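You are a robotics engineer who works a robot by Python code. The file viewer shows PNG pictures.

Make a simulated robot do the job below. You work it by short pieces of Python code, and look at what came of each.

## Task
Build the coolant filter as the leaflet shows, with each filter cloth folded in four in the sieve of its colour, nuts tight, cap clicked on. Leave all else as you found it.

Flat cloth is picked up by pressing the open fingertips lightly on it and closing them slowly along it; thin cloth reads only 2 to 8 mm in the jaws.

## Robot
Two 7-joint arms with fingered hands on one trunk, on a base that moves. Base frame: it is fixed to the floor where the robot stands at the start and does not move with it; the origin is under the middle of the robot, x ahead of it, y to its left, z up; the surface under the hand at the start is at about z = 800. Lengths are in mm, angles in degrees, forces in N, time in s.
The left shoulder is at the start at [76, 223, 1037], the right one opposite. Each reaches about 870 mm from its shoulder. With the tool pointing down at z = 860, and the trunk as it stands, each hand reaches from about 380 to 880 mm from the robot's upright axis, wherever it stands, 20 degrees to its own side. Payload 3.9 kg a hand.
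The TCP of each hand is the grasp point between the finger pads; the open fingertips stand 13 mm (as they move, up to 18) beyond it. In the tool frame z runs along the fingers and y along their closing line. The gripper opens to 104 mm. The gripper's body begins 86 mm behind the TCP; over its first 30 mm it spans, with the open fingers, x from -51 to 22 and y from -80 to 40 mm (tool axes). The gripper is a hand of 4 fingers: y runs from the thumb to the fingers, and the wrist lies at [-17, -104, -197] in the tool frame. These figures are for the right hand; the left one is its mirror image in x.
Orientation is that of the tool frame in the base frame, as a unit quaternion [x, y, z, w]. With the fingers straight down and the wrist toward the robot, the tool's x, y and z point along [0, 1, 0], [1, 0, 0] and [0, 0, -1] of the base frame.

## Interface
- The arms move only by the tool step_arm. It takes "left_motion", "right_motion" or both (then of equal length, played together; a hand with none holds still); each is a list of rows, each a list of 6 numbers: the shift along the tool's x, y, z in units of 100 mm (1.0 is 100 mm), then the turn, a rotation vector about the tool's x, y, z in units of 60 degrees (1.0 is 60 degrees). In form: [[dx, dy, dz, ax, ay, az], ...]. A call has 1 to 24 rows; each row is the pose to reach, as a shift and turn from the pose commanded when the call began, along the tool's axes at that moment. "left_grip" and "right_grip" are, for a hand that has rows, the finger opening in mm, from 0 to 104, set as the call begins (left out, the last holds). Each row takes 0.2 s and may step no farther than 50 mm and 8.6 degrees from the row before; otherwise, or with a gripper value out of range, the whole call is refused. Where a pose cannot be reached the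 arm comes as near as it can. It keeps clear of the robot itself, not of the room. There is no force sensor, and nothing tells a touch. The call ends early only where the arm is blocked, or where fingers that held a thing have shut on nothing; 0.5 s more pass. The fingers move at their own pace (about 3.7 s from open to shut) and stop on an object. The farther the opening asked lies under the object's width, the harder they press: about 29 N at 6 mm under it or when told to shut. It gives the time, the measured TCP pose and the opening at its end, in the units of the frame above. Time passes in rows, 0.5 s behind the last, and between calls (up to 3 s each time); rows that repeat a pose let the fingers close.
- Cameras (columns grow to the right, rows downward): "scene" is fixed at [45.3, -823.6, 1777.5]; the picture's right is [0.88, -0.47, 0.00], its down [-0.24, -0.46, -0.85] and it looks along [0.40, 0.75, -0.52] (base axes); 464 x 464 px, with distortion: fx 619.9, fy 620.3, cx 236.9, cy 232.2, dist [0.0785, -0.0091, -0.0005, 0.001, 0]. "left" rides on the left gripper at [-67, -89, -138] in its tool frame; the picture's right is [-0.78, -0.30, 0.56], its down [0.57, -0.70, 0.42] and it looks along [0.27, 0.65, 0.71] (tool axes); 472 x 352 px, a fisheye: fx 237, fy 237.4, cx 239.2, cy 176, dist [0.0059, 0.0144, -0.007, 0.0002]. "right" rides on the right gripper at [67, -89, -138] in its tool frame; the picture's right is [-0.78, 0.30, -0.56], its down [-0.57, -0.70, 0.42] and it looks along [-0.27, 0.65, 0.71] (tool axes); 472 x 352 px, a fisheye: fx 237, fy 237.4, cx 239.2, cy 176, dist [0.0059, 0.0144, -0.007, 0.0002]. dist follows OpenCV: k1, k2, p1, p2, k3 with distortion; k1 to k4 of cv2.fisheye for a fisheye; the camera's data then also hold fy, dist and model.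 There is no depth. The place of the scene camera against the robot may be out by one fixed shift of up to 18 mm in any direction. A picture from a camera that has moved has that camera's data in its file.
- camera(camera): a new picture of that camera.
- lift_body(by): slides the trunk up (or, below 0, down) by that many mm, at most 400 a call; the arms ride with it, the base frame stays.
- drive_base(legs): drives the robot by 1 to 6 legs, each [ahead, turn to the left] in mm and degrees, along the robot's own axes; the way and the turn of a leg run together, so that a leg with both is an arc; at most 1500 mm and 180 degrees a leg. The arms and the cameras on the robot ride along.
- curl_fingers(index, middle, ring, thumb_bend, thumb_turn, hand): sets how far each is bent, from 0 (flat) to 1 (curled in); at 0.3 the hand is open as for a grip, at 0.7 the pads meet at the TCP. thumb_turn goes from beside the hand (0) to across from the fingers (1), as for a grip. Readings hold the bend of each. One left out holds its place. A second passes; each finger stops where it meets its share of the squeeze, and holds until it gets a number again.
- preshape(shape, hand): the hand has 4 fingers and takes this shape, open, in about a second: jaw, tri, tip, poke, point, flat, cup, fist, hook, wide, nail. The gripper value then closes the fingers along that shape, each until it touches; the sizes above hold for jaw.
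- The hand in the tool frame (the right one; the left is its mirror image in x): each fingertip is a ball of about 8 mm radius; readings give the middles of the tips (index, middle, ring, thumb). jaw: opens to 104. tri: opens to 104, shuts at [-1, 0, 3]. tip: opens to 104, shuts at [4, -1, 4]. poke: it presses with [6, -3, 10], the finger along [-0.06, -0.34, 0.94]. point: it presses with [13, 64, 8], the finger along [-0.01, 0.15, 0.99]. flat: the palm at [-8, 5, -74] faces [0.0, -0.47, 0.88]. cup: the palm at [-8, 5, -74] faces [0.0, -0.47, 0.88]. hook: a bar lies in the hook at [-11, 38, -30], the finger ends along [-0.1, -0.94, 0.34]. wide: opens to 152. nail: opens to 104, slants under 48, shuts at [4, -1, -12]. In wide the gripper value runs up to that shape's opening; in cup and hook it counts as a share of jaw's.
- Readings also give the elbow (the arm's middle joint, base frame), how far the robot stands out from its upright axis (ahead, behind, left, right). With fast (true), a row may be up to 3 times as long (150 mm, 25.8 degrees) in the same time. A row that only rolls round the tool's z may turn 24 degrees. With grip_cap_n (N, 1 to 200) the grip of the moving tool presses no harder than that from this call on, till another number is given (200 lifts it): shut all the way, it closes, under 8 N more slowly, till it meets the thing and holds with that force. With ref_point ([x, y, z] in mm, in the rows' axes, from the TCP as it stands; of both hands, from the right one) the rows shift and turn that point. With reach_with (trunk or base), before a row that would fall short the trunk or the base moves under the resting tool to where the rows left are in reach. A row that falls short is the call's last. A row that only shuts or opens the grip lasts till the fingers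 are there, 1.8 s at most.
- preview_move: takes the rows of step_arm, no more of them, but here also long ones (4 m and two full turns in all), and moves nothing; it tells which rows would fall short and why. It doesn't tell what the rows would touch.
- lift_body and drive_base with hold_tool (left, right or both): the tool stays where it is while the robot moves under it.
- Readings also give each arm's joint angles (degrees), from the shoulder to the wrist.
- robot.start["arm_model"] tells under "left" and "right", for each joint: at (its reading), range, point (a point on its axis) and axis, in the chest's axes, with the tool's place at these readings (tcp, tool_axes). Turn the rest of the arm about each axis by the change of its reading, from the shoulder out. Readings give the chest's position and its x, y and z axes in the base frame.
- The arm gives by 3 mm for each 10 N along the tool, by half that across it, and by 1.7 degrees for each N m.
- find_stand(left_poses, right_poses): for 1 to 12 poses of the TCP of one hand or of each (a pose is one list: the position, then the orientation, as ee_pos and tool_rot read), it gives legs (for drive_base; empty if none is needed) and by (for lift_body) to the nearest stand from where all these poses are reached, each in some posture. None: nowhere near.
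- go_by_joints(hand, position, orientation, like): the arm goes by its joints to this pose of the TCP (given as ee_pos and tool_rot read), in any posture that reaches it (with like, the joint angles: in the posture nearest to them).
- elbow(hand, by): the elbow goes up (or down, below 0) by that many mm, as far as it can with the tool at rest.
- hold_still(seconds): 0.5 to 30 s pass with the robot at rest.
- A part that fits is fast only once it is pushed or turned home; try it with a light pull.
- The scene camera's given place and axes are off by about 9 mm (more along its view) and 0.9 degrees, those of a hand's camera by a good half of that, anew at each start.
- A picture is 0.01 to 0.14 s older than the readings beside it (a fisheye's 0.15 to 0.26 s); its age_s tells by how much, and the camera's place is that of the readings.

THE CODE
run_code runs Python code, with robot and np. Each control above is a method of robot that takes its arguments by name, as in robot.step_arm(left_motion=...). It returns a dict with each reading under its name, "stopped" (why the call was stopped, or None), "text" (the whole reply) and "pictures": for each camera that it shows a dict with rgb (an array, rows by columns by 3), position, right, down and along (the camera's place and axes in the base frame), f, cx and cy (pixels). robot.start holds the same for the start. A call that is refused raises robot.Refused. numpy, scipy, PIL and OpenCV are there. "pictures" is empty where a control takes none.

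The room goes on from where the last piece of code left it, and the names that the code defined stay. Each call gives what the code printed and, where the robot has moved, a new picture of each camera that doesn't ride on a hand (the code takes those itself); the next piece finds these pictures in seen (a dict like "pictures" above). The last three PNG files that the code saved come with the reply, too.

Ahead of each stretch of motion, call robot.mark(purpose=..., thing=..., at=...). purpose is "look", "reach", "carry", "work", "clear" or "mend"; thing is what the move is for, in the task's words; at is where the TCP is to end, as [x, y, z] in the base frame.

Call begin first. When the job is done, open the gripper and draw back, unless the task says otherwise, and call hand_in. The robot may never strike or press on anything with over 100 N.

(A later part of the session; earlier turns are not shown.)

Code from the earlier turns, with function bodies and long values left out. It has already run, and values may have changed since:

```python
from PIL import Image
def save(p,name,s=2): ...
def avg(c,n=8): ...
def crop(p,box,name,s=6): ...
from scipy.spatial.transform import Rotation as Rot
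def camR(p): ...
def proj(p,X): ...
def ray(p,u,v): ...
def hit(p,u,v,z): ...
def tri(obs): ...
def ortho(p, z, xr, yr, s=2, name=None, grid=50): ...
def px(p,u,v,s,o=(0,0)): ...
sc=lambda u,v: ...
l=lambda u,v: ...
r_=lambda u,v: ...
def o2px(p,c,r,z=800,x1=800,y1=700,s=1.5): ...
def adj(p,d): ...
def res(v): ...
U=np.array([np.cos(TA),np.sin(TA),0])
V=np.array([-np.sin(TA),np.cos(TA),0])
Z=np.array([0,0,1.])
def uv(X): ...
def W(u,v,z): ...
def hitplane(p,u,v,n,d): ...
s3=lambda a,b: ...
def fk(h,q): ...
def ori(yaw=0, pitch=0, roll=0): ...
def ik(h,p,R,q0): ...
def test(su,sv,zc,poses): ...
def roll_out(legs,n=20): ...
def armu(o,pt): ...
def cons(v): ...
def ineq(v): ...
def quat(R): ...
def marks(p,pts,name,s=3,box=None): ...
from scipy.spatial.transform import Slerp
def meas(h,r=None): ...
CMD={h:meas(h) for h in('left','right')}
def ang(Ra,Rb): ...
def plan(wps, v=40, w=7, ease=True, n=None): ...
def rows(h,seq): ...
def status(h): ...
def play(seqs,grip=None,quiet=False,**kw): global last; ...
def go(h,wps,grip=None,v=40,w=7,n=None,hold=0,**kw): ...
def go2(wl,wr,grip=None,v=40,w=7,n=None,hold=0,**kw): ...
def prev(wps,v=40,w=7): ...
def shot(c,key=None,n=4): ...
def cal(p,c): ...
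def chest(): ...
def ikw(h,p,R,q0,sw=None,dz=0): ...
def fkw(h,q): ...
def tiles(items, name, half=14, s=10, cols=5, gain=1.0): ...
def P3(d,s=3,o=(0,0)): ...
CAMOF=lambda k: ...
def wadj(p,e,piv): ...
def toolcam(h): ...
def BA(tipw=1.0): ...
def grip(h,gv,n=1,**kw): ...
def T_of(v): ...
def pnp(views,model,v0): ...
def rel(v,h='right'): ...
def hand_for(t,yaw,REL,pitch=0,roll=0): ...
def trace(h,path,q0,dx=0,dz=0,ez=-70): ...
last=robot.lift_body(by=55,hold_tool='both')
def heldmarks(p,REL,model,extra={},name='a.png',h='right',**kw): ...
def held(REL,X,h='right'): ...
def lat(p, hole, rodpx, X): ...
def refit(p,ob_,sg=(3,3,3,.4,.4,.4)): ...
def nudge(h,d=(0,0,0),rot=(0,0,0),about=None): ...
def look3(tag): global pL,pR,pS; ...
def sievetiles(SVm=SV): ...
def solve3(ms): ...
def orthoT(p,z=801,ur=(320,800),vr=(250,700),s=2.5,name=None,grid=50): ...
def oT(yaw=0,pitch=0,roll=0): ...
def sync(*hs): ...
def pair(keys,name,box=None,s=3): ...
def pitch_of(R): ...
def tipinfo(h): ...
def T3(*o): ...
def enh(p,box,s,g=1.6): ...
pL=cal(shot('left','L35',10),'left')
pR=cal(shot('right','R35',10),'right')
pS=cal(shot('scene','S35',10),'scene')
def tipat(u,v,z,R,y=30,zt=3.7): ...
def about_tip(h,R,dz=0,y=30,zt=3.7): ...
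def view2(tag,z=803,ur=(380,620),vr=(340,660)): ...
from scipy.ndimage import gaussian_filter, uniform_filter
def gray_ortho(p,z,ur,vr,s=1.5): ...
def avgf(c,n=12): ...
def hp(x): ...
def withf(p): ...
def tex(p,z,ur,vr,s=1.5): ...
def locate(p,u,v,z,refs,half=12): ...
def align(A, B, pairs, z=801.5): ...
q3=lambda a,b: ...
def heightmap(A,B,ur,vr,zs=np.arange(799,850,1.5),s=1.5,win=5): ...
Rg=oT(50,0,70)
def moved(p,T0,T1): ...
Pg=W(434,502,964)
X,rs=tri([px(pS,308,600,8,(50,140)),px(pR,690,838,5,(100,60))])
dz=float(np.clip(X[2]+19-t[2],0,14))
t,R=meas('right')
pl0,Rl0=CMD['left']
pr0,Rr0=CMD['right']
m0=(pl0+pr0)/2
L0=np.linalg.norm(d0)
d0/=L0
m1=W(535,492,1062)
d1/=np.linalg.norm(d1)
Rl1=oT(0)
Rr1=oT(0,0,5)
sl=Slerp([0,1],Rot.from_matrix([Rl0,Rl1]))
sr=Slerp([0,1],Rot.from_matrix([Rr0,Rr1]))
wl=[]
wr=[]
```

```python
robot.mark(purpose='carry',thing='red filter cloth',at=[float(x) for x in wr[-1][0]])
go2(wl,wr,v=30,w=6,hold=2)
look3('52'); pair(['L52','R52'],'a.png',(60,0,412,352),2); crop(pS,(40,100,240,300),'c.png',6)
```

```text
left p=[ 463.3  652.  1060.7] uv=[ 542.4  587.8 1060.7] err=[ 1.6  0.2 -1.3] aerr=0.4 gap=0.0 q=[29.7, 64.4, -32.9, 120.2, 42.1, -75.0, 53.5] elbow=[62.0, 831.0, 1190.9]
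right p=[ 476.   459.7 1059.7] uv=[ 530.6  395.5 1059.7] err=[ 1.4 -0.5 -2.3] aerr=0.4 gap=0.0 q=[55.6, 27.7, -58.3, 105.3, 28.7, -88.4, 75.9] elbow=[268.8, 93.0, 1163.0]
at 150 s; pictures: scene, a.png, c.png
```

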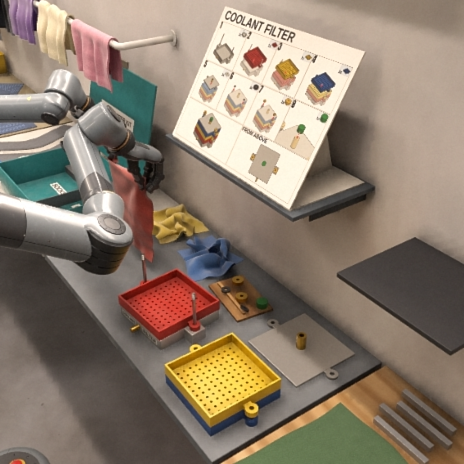

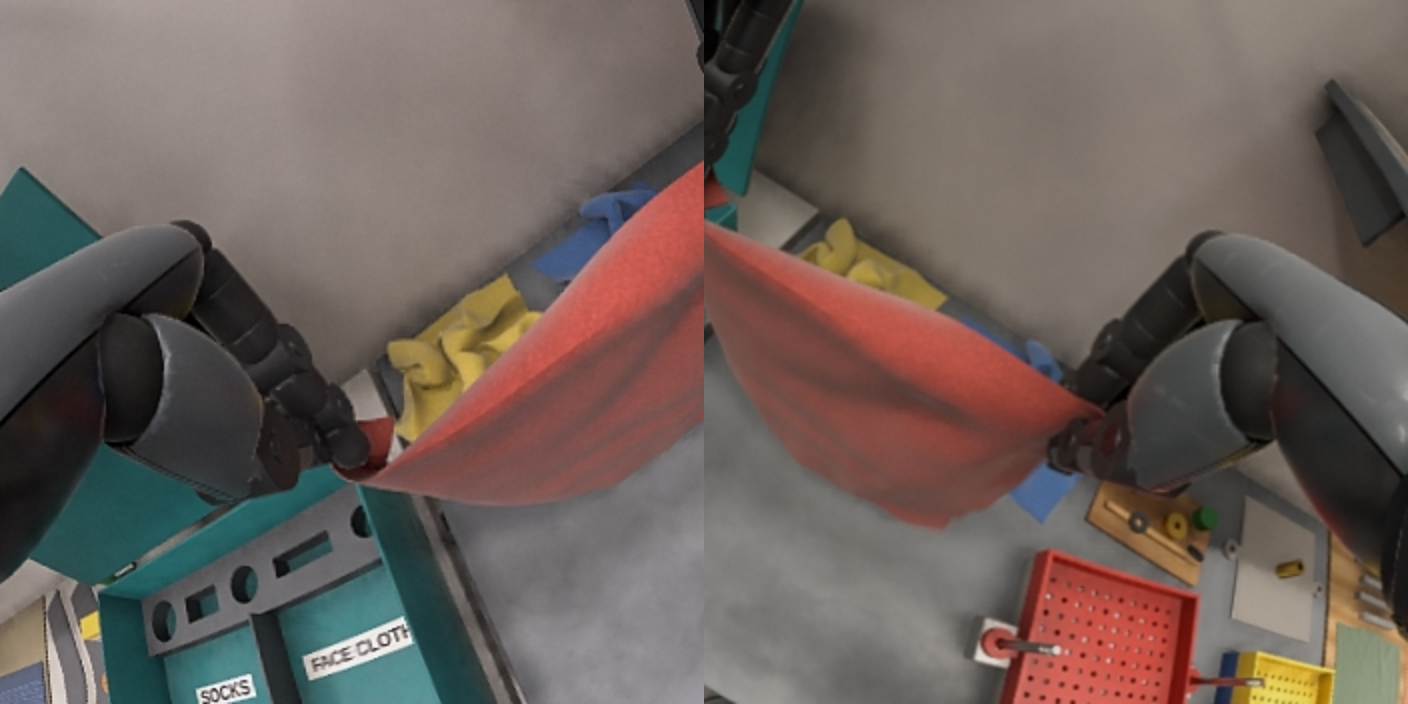

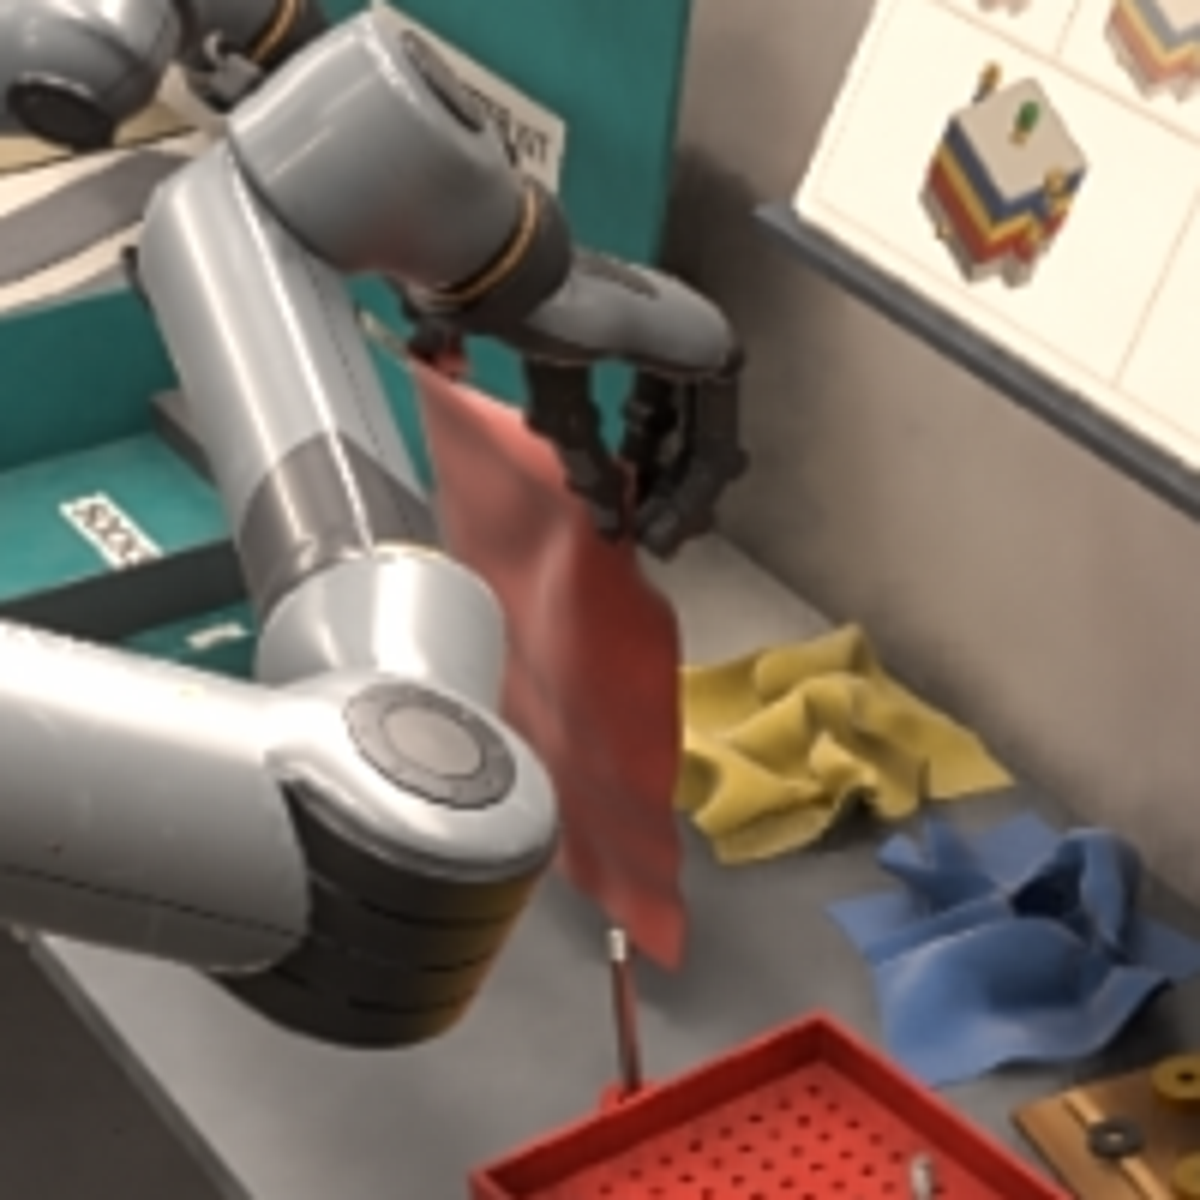

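```python
save(pL,'a.png',3); save(pR,'b.png',3)
print(T3(px(pS,678,970,6,(40,100)),px(pR,945-704,527,2,(60,0))))
```

```text
(array([534.2, 383.8, 837.2]), array([2.8, 2.8]))
at 150 s; pictures: a.png, b.png
```

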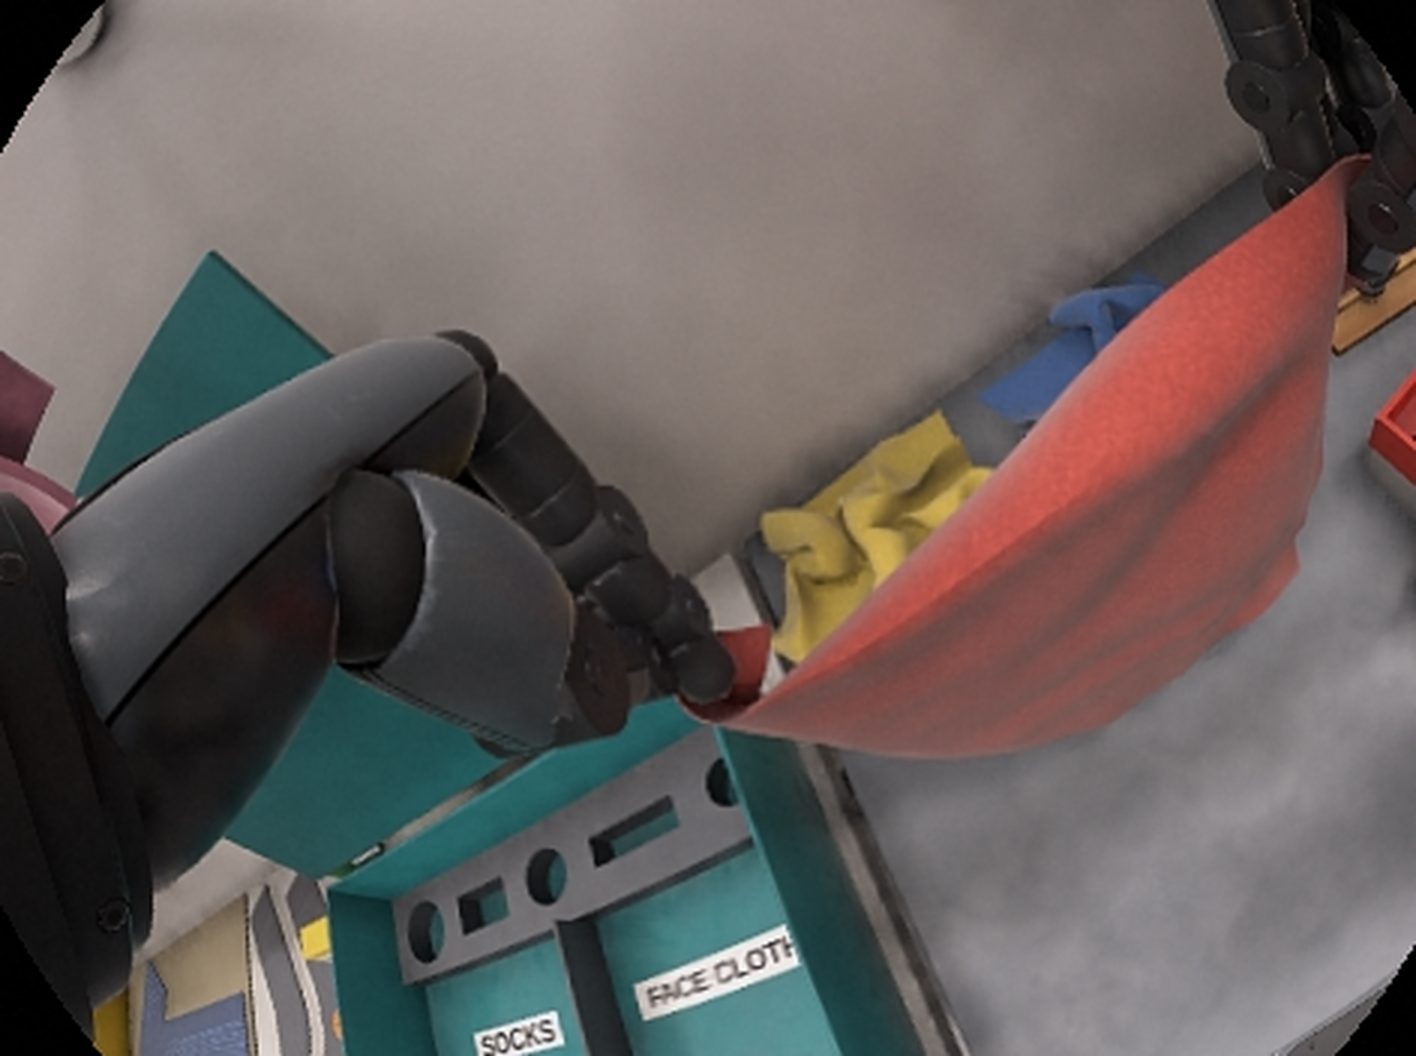

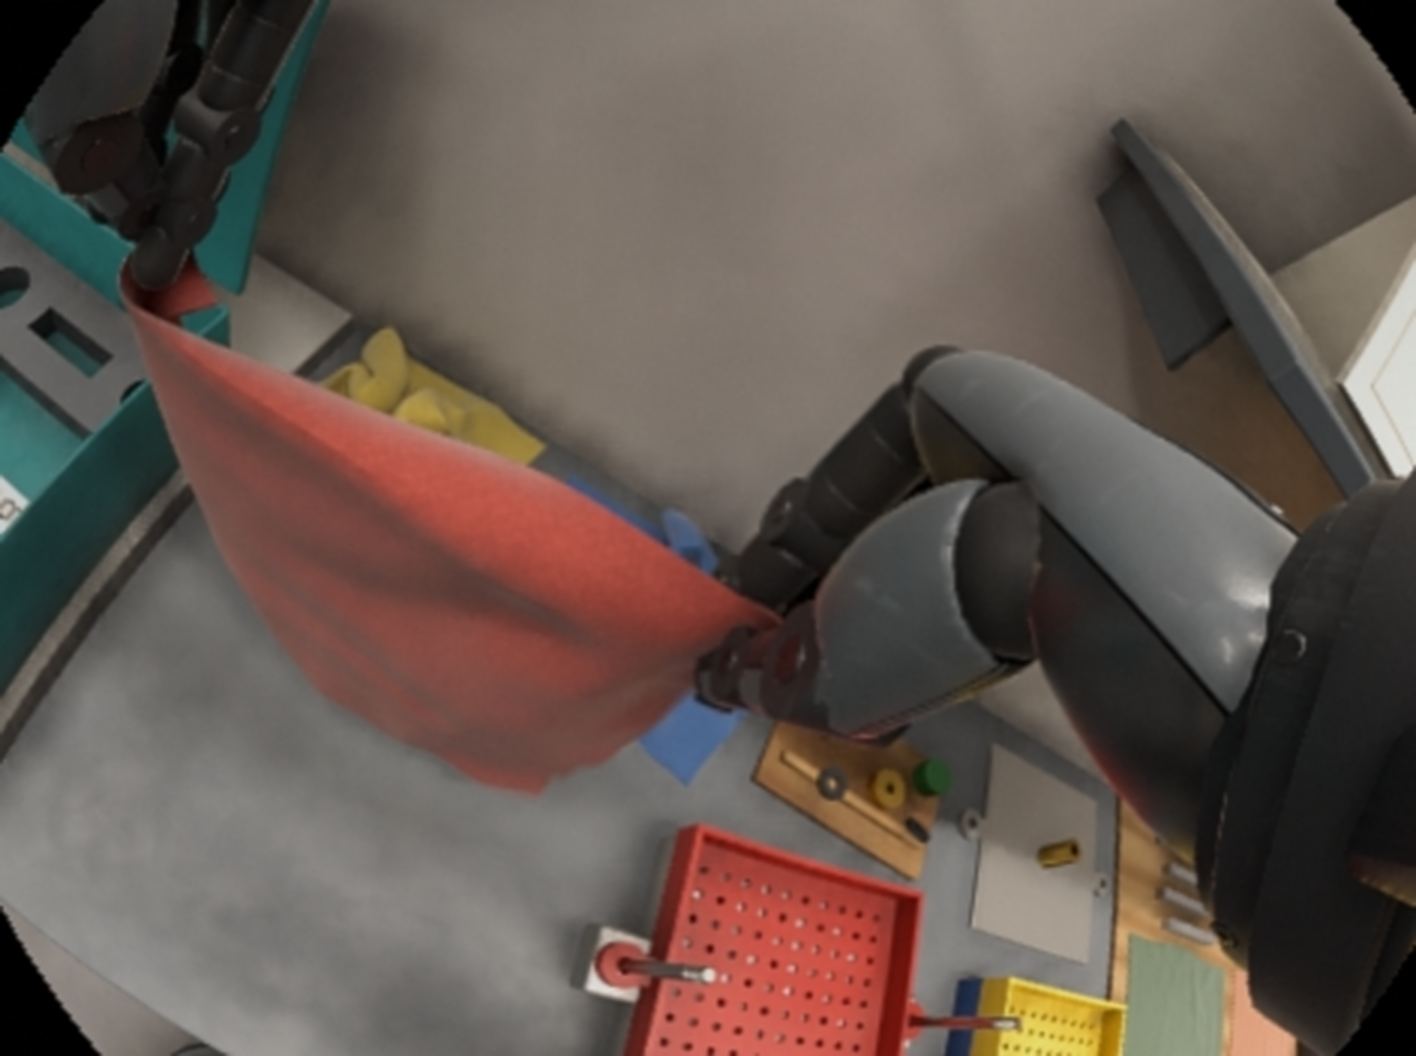

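```python
print('BL',T3(px(pR,318,692,3),px(pL,1110,727,3)),[uv(hit(*px(pR,318,692,3),z)) for z in (820,835,850)])
print('BR',T3(px(pR,541,797,3),px(pL,1298,570,3)))
print('held corner L',T3(px(pR,218,300,3),px(pL,770,627,3)))
print('exit L',T3(px(pR,128,300,3),px(pL,720,725,3)))
print('top R',T3(px(pR,778,620,3),px(pL,1365,158,3)))
Image.fromarray(np.hstack([enh(pR,(20,60,100,140),9),enh(pL,(190,180,270,260),9)])).save('a.png')
```

```text
BL (array([515.9, 505.5, 861.2]), array([0.4, 0.4])) [array([526. , 511.8, 820. ]), array([522.5, 509.5, 835. ]), array([519. , 507.2, 850. ])]
BR (array([526.2, 386.4, 853.4]), array([3.3, 3.3]))
held corner L (array([ 545.8,  570.2, 1046. ]), array([0.3, 0.3]))
exit L (array([ 529.7,  593.5, 1044.3]), array([0.8, 0.8]))
top R (array([ 524.3,  399.3, 1088.5]), array([0.1, 0.1]))
at 150 s; pictures: a.png
```

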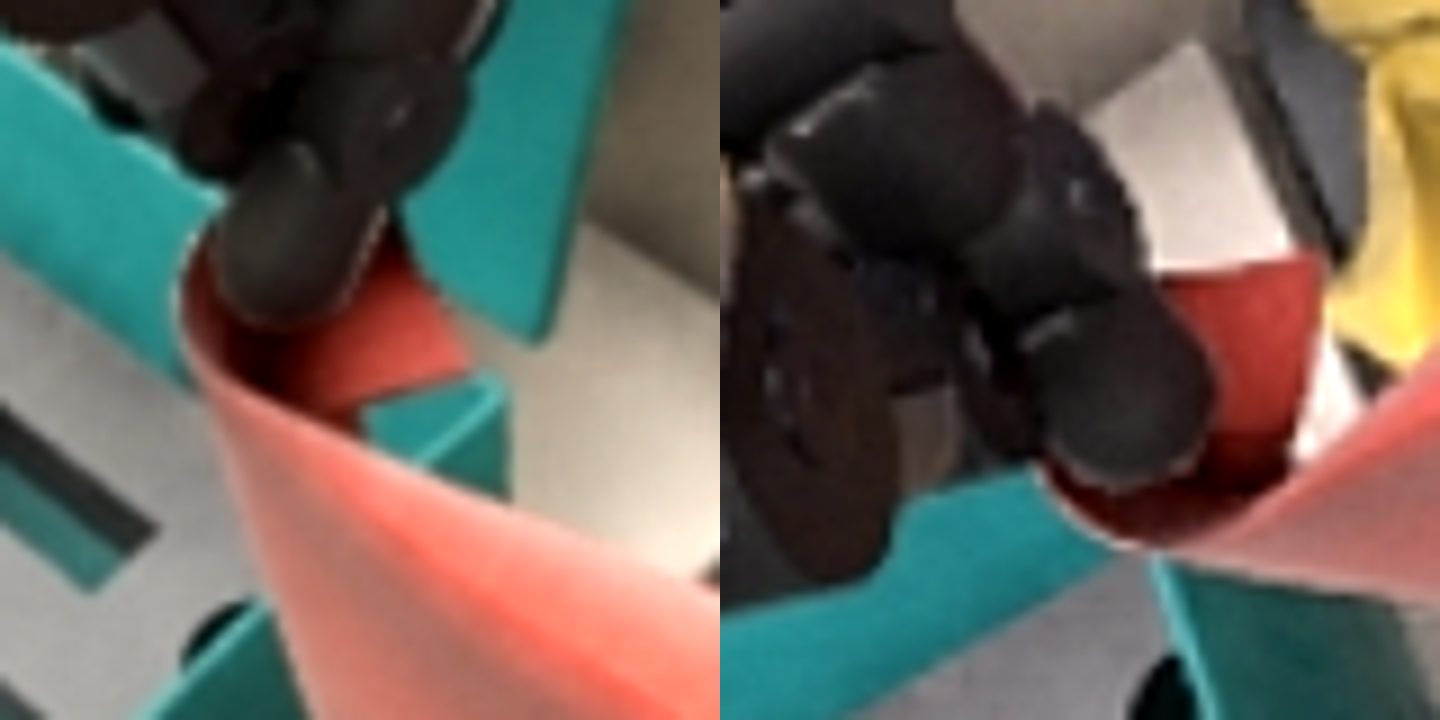

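```python
S=avgf('scene',16)
Image.fromarray(enh(S,(100,145,175,270),11)).save('a.png')
marks(S,{'L':W(542,588,1060),'R':W(530,395,1060),'BR':W(530,385,845),'F':W(516,505,861),'BLflat':W(540,620,835),'BL90':W(628,508,869),'BL180':W(545,410,919),'top':W(524,399,1088),'exit':W(530,594,1044)},'b.png',10,(95,145,195,270))
```

```text
at 154 s; pictures: a.png, b.png
```

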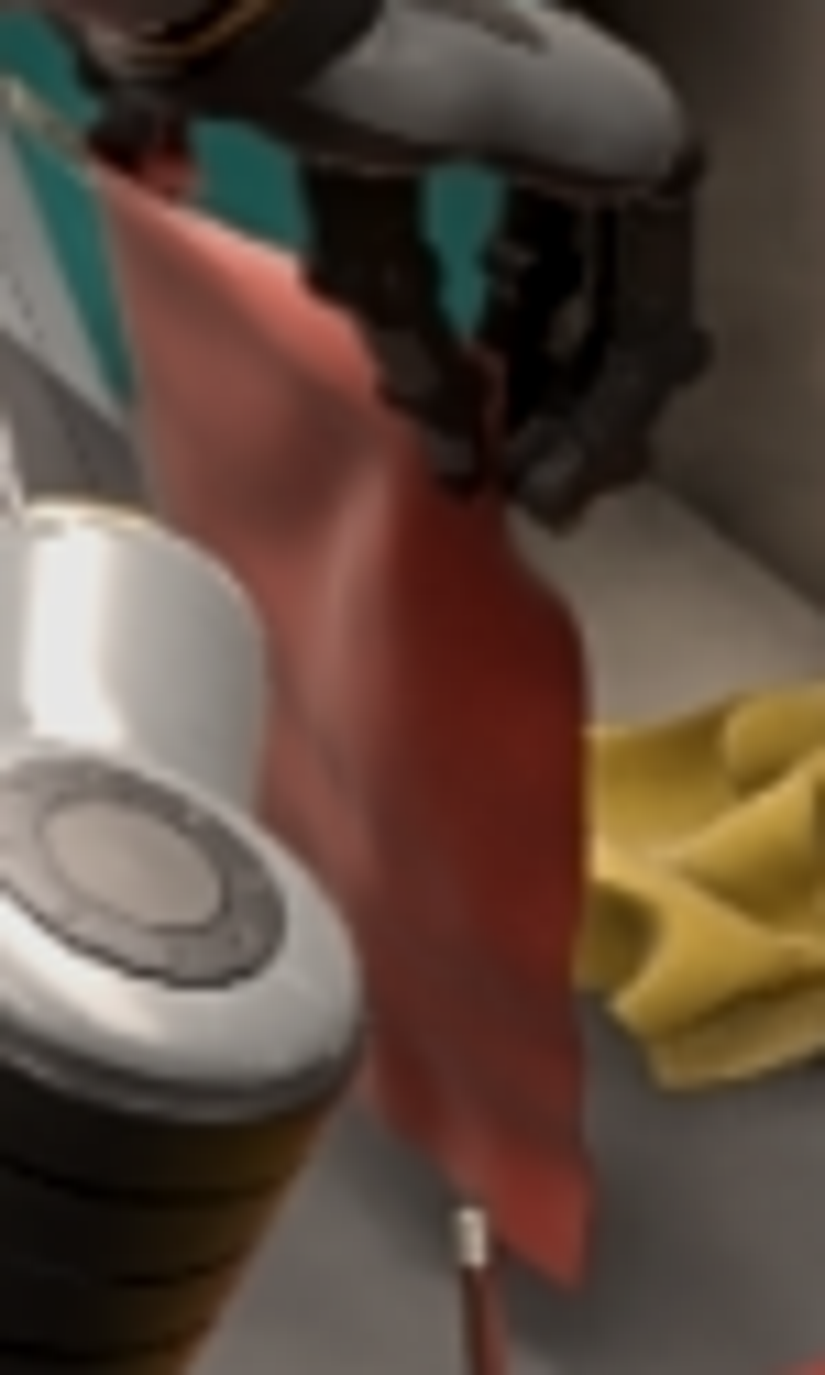

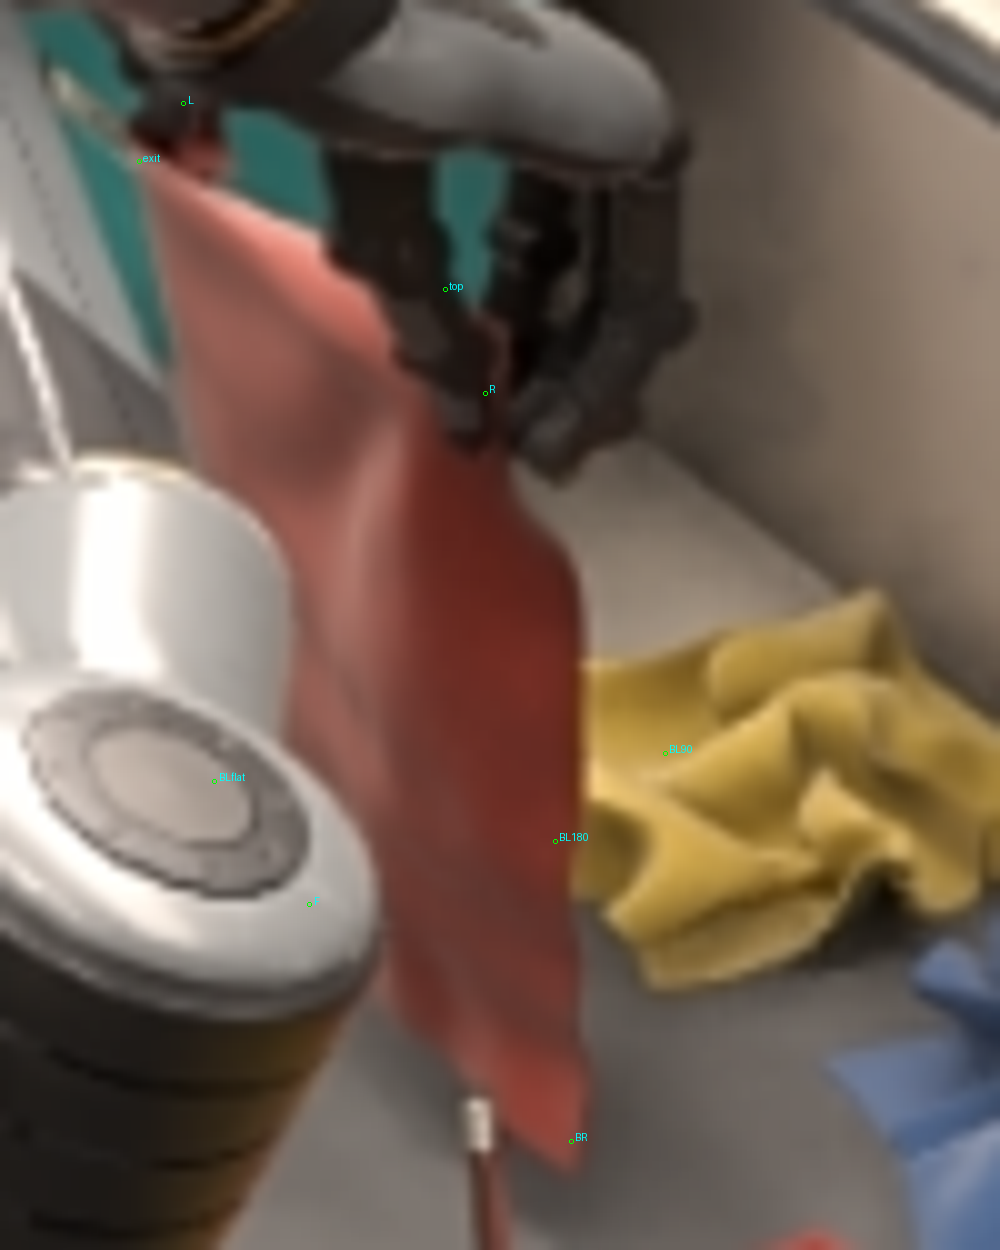

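```python
A=avgf('left',10); B=avgf('right',10)
Image.fromarray(enh(A,(215,30,472,265),5)).save('a.png'); Image.fromarray(enh(B,(30,70,290,280),5)).save('b.png')
from scipy.ndimage import map_coordinates
def vtex(p,u,vr=(360,620),zr=(820,1110),s=1.5):
    vs=np.arange(vr[1],vr[0],-1/s); zs=np.arange(zr[1],zr[0],-1/s); VV,ZZ=np.meshgrid(vs,zs)
    X=u*U[None]+VV.reshape(-1,1)*V[None]+ZZ.reshape(-1,1)*Z[None]; q=proj(p,X)
    g=p['f32']; g=np.clip(gaussian_filter(g,0.5)-gaussian_filter(g,2.0),-.02,.02)
    return map_coordinates(g,[q[:,1],q[:,0]],order=1).reshape(VV.shape)
us=np.arange(495,580,1.5); sc=[]
for u_ in us:
    a=vtex(A,u_); b=vtex(B,u_); G=lambda x: gaussian_filter(x,6); sc.append(G(a*b)/np.sqrt(G(a*a)*G(b*b)+1e-12))
sc=np.array(sc); D=us[sc.argmax(0)]; Q=sc.max(0)
print('v  ',list(range(600,370,-20)))
for z in range(1100,940,-10): print(z,' '.join(f"{D[int((1110-z)*1.5),int((620-v)*1.5)]:4.0f}" if Q[int((1110-z)*1.5),int((620-v)*1.5)]>.5 else '   .' for v in range(600,370,-20)))
```

```text
v   [600, 580, 560, 540, 520, 500, 480, 460, 440, 420, 400, 380]
1100  506    .    .    .    .    .    .  537    .    .    .    .
1090  508    .    .    .    .    .    .    .  549    .    .    .
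1080    .    .    .    .  507  507  500    .  560    .  537    .
1070  519    .  526  508  510  572  550    .  562    .  540    .
1060  525  536    .  512    .  579  554  512  576    .  510    .
1050    .    .    .    .  579  519  552  552  555  554  554    .
1040    .  519  495  532  532  524  554  524  520  562  560    .
1030  542  522  537  534  536  528  528  522  525  570  567    .
1020  543  525  542  534  534  534  532  525  531  573  573  576
1010    .  528  537  537  537  537  537  528  534  516  579  536
1000    .  550  542  542  542  522  525  525  540  516    .  538
990  555  549  528  546  524  525  548  544  544    .  531  537
980  558  555  531  550  526  528  552  550  549  512  532  537
970  561  558  536  495  530  532  556  555  554    .  530  538
960  564  562  501  495  530  512  561  560  558  576  495  536
950  570  567  518  496  522  514  501  516  504  495  495  537
at 159 s; pictures: a.png, b.png
```

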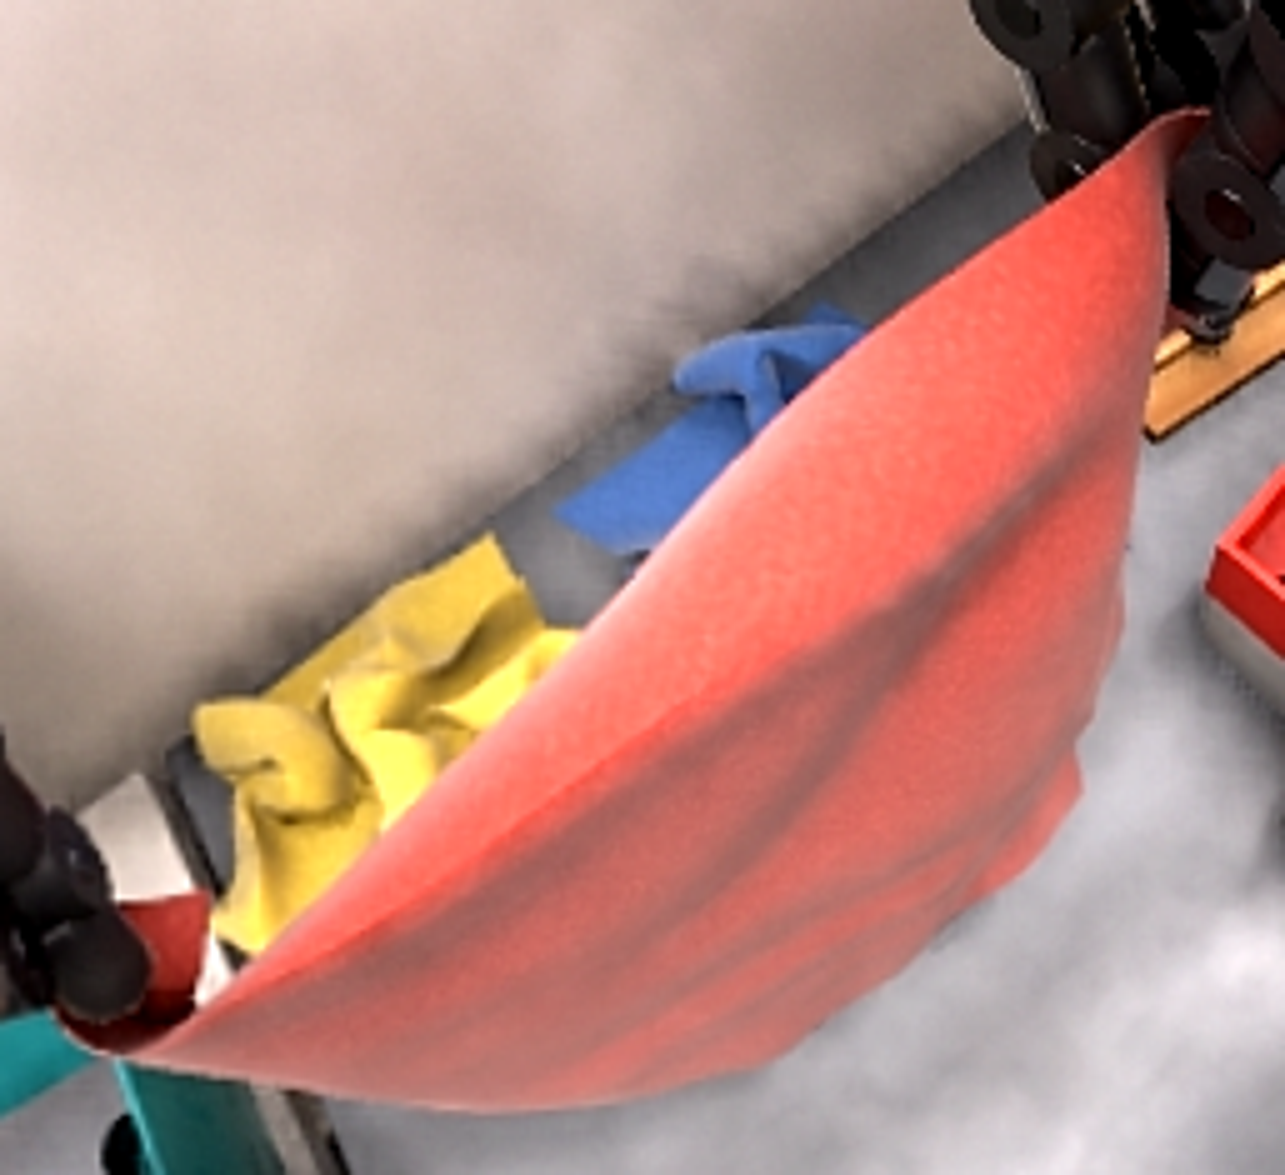

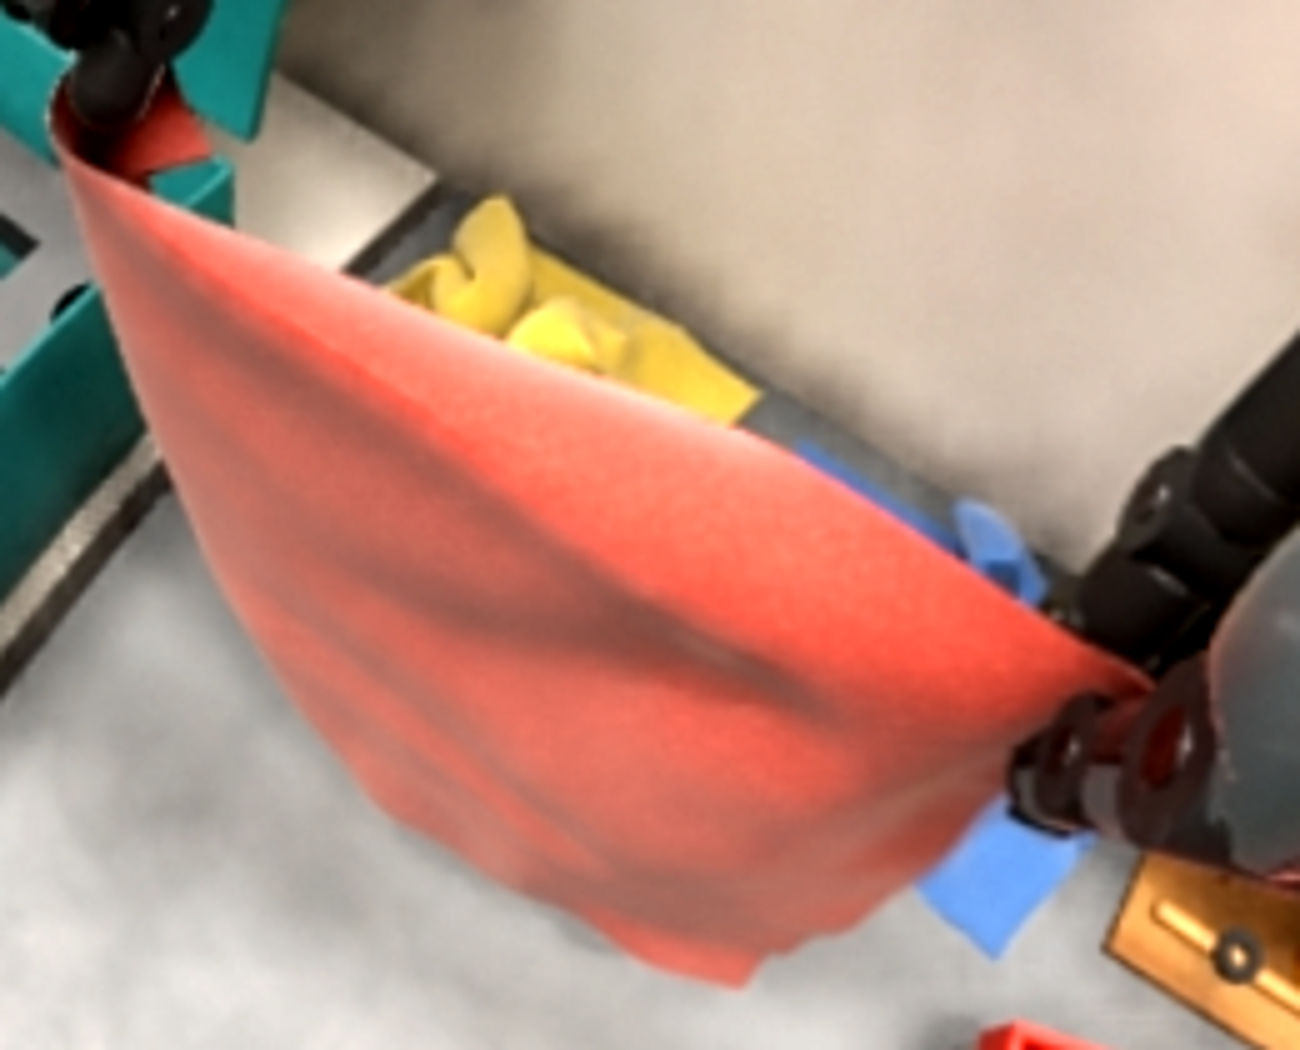

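```python
pl0,Rl0=CMD['left']; pr0,Rr0=CMD['right']
du=[-25,-65,-95,-55,-15,-55,-95,-55,-20,-10,-10]; sk=[4,10,14,14,14,12,8,2,-2,-2,-2]; dz=[8,20,35,20,5,20,35,15,0,0,0]
sL=[(pl0+W(a,-b,c),oT(0,0,-b*.5)) for a,b,c in zip(du,sk,dz)]; sR=[(pr0+W(a,b,c),oT(0,0,5+b*.5)) for a,b,c in zip(du,sk,dz)]
robot.mark(purpose='mend',thing='red filter cloth, shake out the caught flap',at=[float(x) for x in sR[-1][0]])
play({'left':sL,'right':sR})
last=robot.hold_still(seconds=1.0)
look3('53'); pair(['L53','R53'],'a.png',(0,0,472,352),2)
```

```text
left p=[ 452.6  652.6 1060.9] uv=[ 531.9  589.8 1060.9] err=[ 1.1  0.1 -1.1] aerr=0.3 gap=0.0 q=[29.0, 66.5, -33.6, 122.6, 41.7, -75.2, 55.2] elbow=[55.0, 836.0, 1197.9]
right p=[ 465.6  456.5 1060.7] uv=[ 519.8  393.6 1060.7] err=[ 0.6 -0.5 -1.3] aerr=0.4 gap=0.0 q=[55.4, 28.2, -58.9, 107.4, 28.6, -90.2, 76.3] elbow=[268.2, 91.0, 1162.9]
at 164 s; pictures: scene, a.png
```

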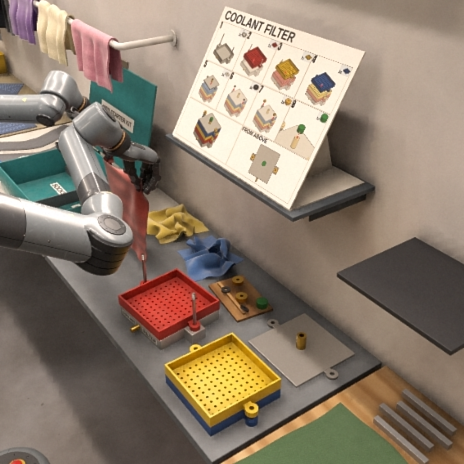

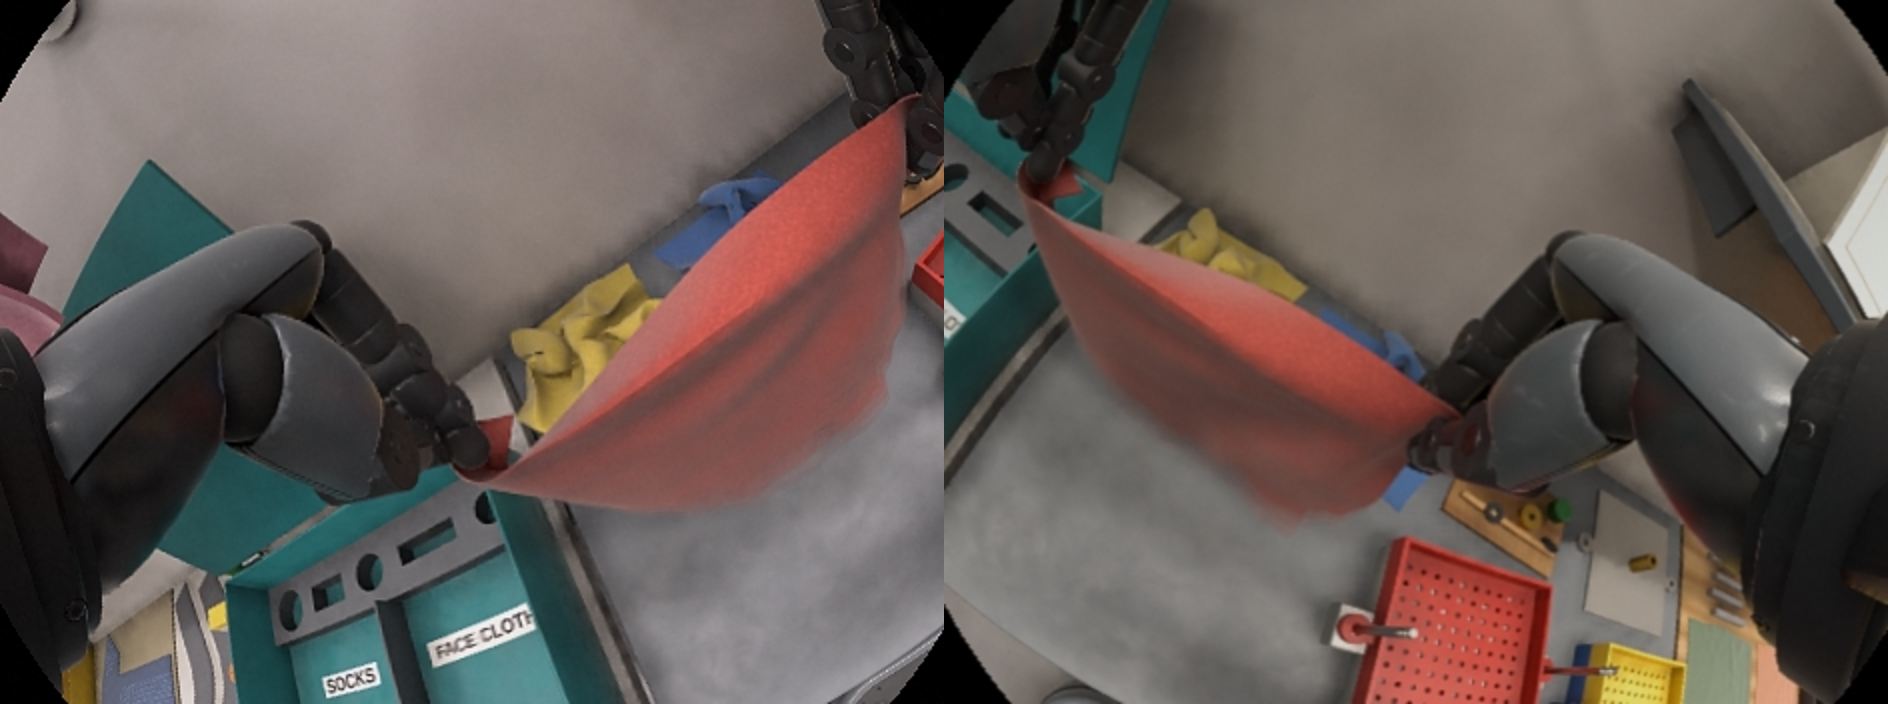

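```python
def two(u,z,pit,vl=590,vr=394,dul=8,rr=5,yl=0): return (W(u+dul,vl,z),oT(yl,pit)),(W(u,vr,z),oT(0,pit,rr))
pts=[two(548,1045,0),two(525,1005,2),two(440,915,10),two(372,852,18)]
wl=[a for a,b in pts]; wr=[b for a,b in pts]
prev({'left':wl,'right':wr},v=22)
robot.mark(purpose='mend',thing='red filter cloth, lay it out',at=[float(x) for x in wr[-1][0]])
go2(wl,wr,v=22,hold=1)
look3('54'); save(pL,'a.png',3); save(pR,'b.png',3); crop(pS,(40,140,220,320),'c.png',6)
```

```text
15 rows; every row is in reach
left fingertips at the last pose, as now bent (base frame): [[294.0, 627.0, 850.0], [310.0, 646.0, 849.0], [299.0, 662.0, 850.0], [303.0, 639.0, 853.0]]
right fingertips at the last pose, as now bent (base frame): [[321.0, 445.0, 848.0], [324.0, 427.0, 847.0], [323.0, 409.0, 848.0], [314.0, 436.0, 846.0]]
left p=[302.6 633.3 851.4] uv=[380.6 589.7 851.4] err=[ 0.6 -0.2 -0.6] aerr=0.5 gap=0.0 q=[-20.6, 54.9, -37.8, 118.8, -35.6, -40.4, 85.0] elbow=[-139.9, 793.0, 1118.0]
right p=[318.7 438.  851. ] uv=[371.8 394.  851. ] err=[-0.2 -0.1 -1. ] aerr=0.5 gap=0.0 q=[29.0, 29.7, -89.3, 106.0, -27.3, -78.0, 104.5] elbow=[160.0, 43.8, 1062.1]
at 171 s; pictures: scene, a.png, b.png, c.png
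```

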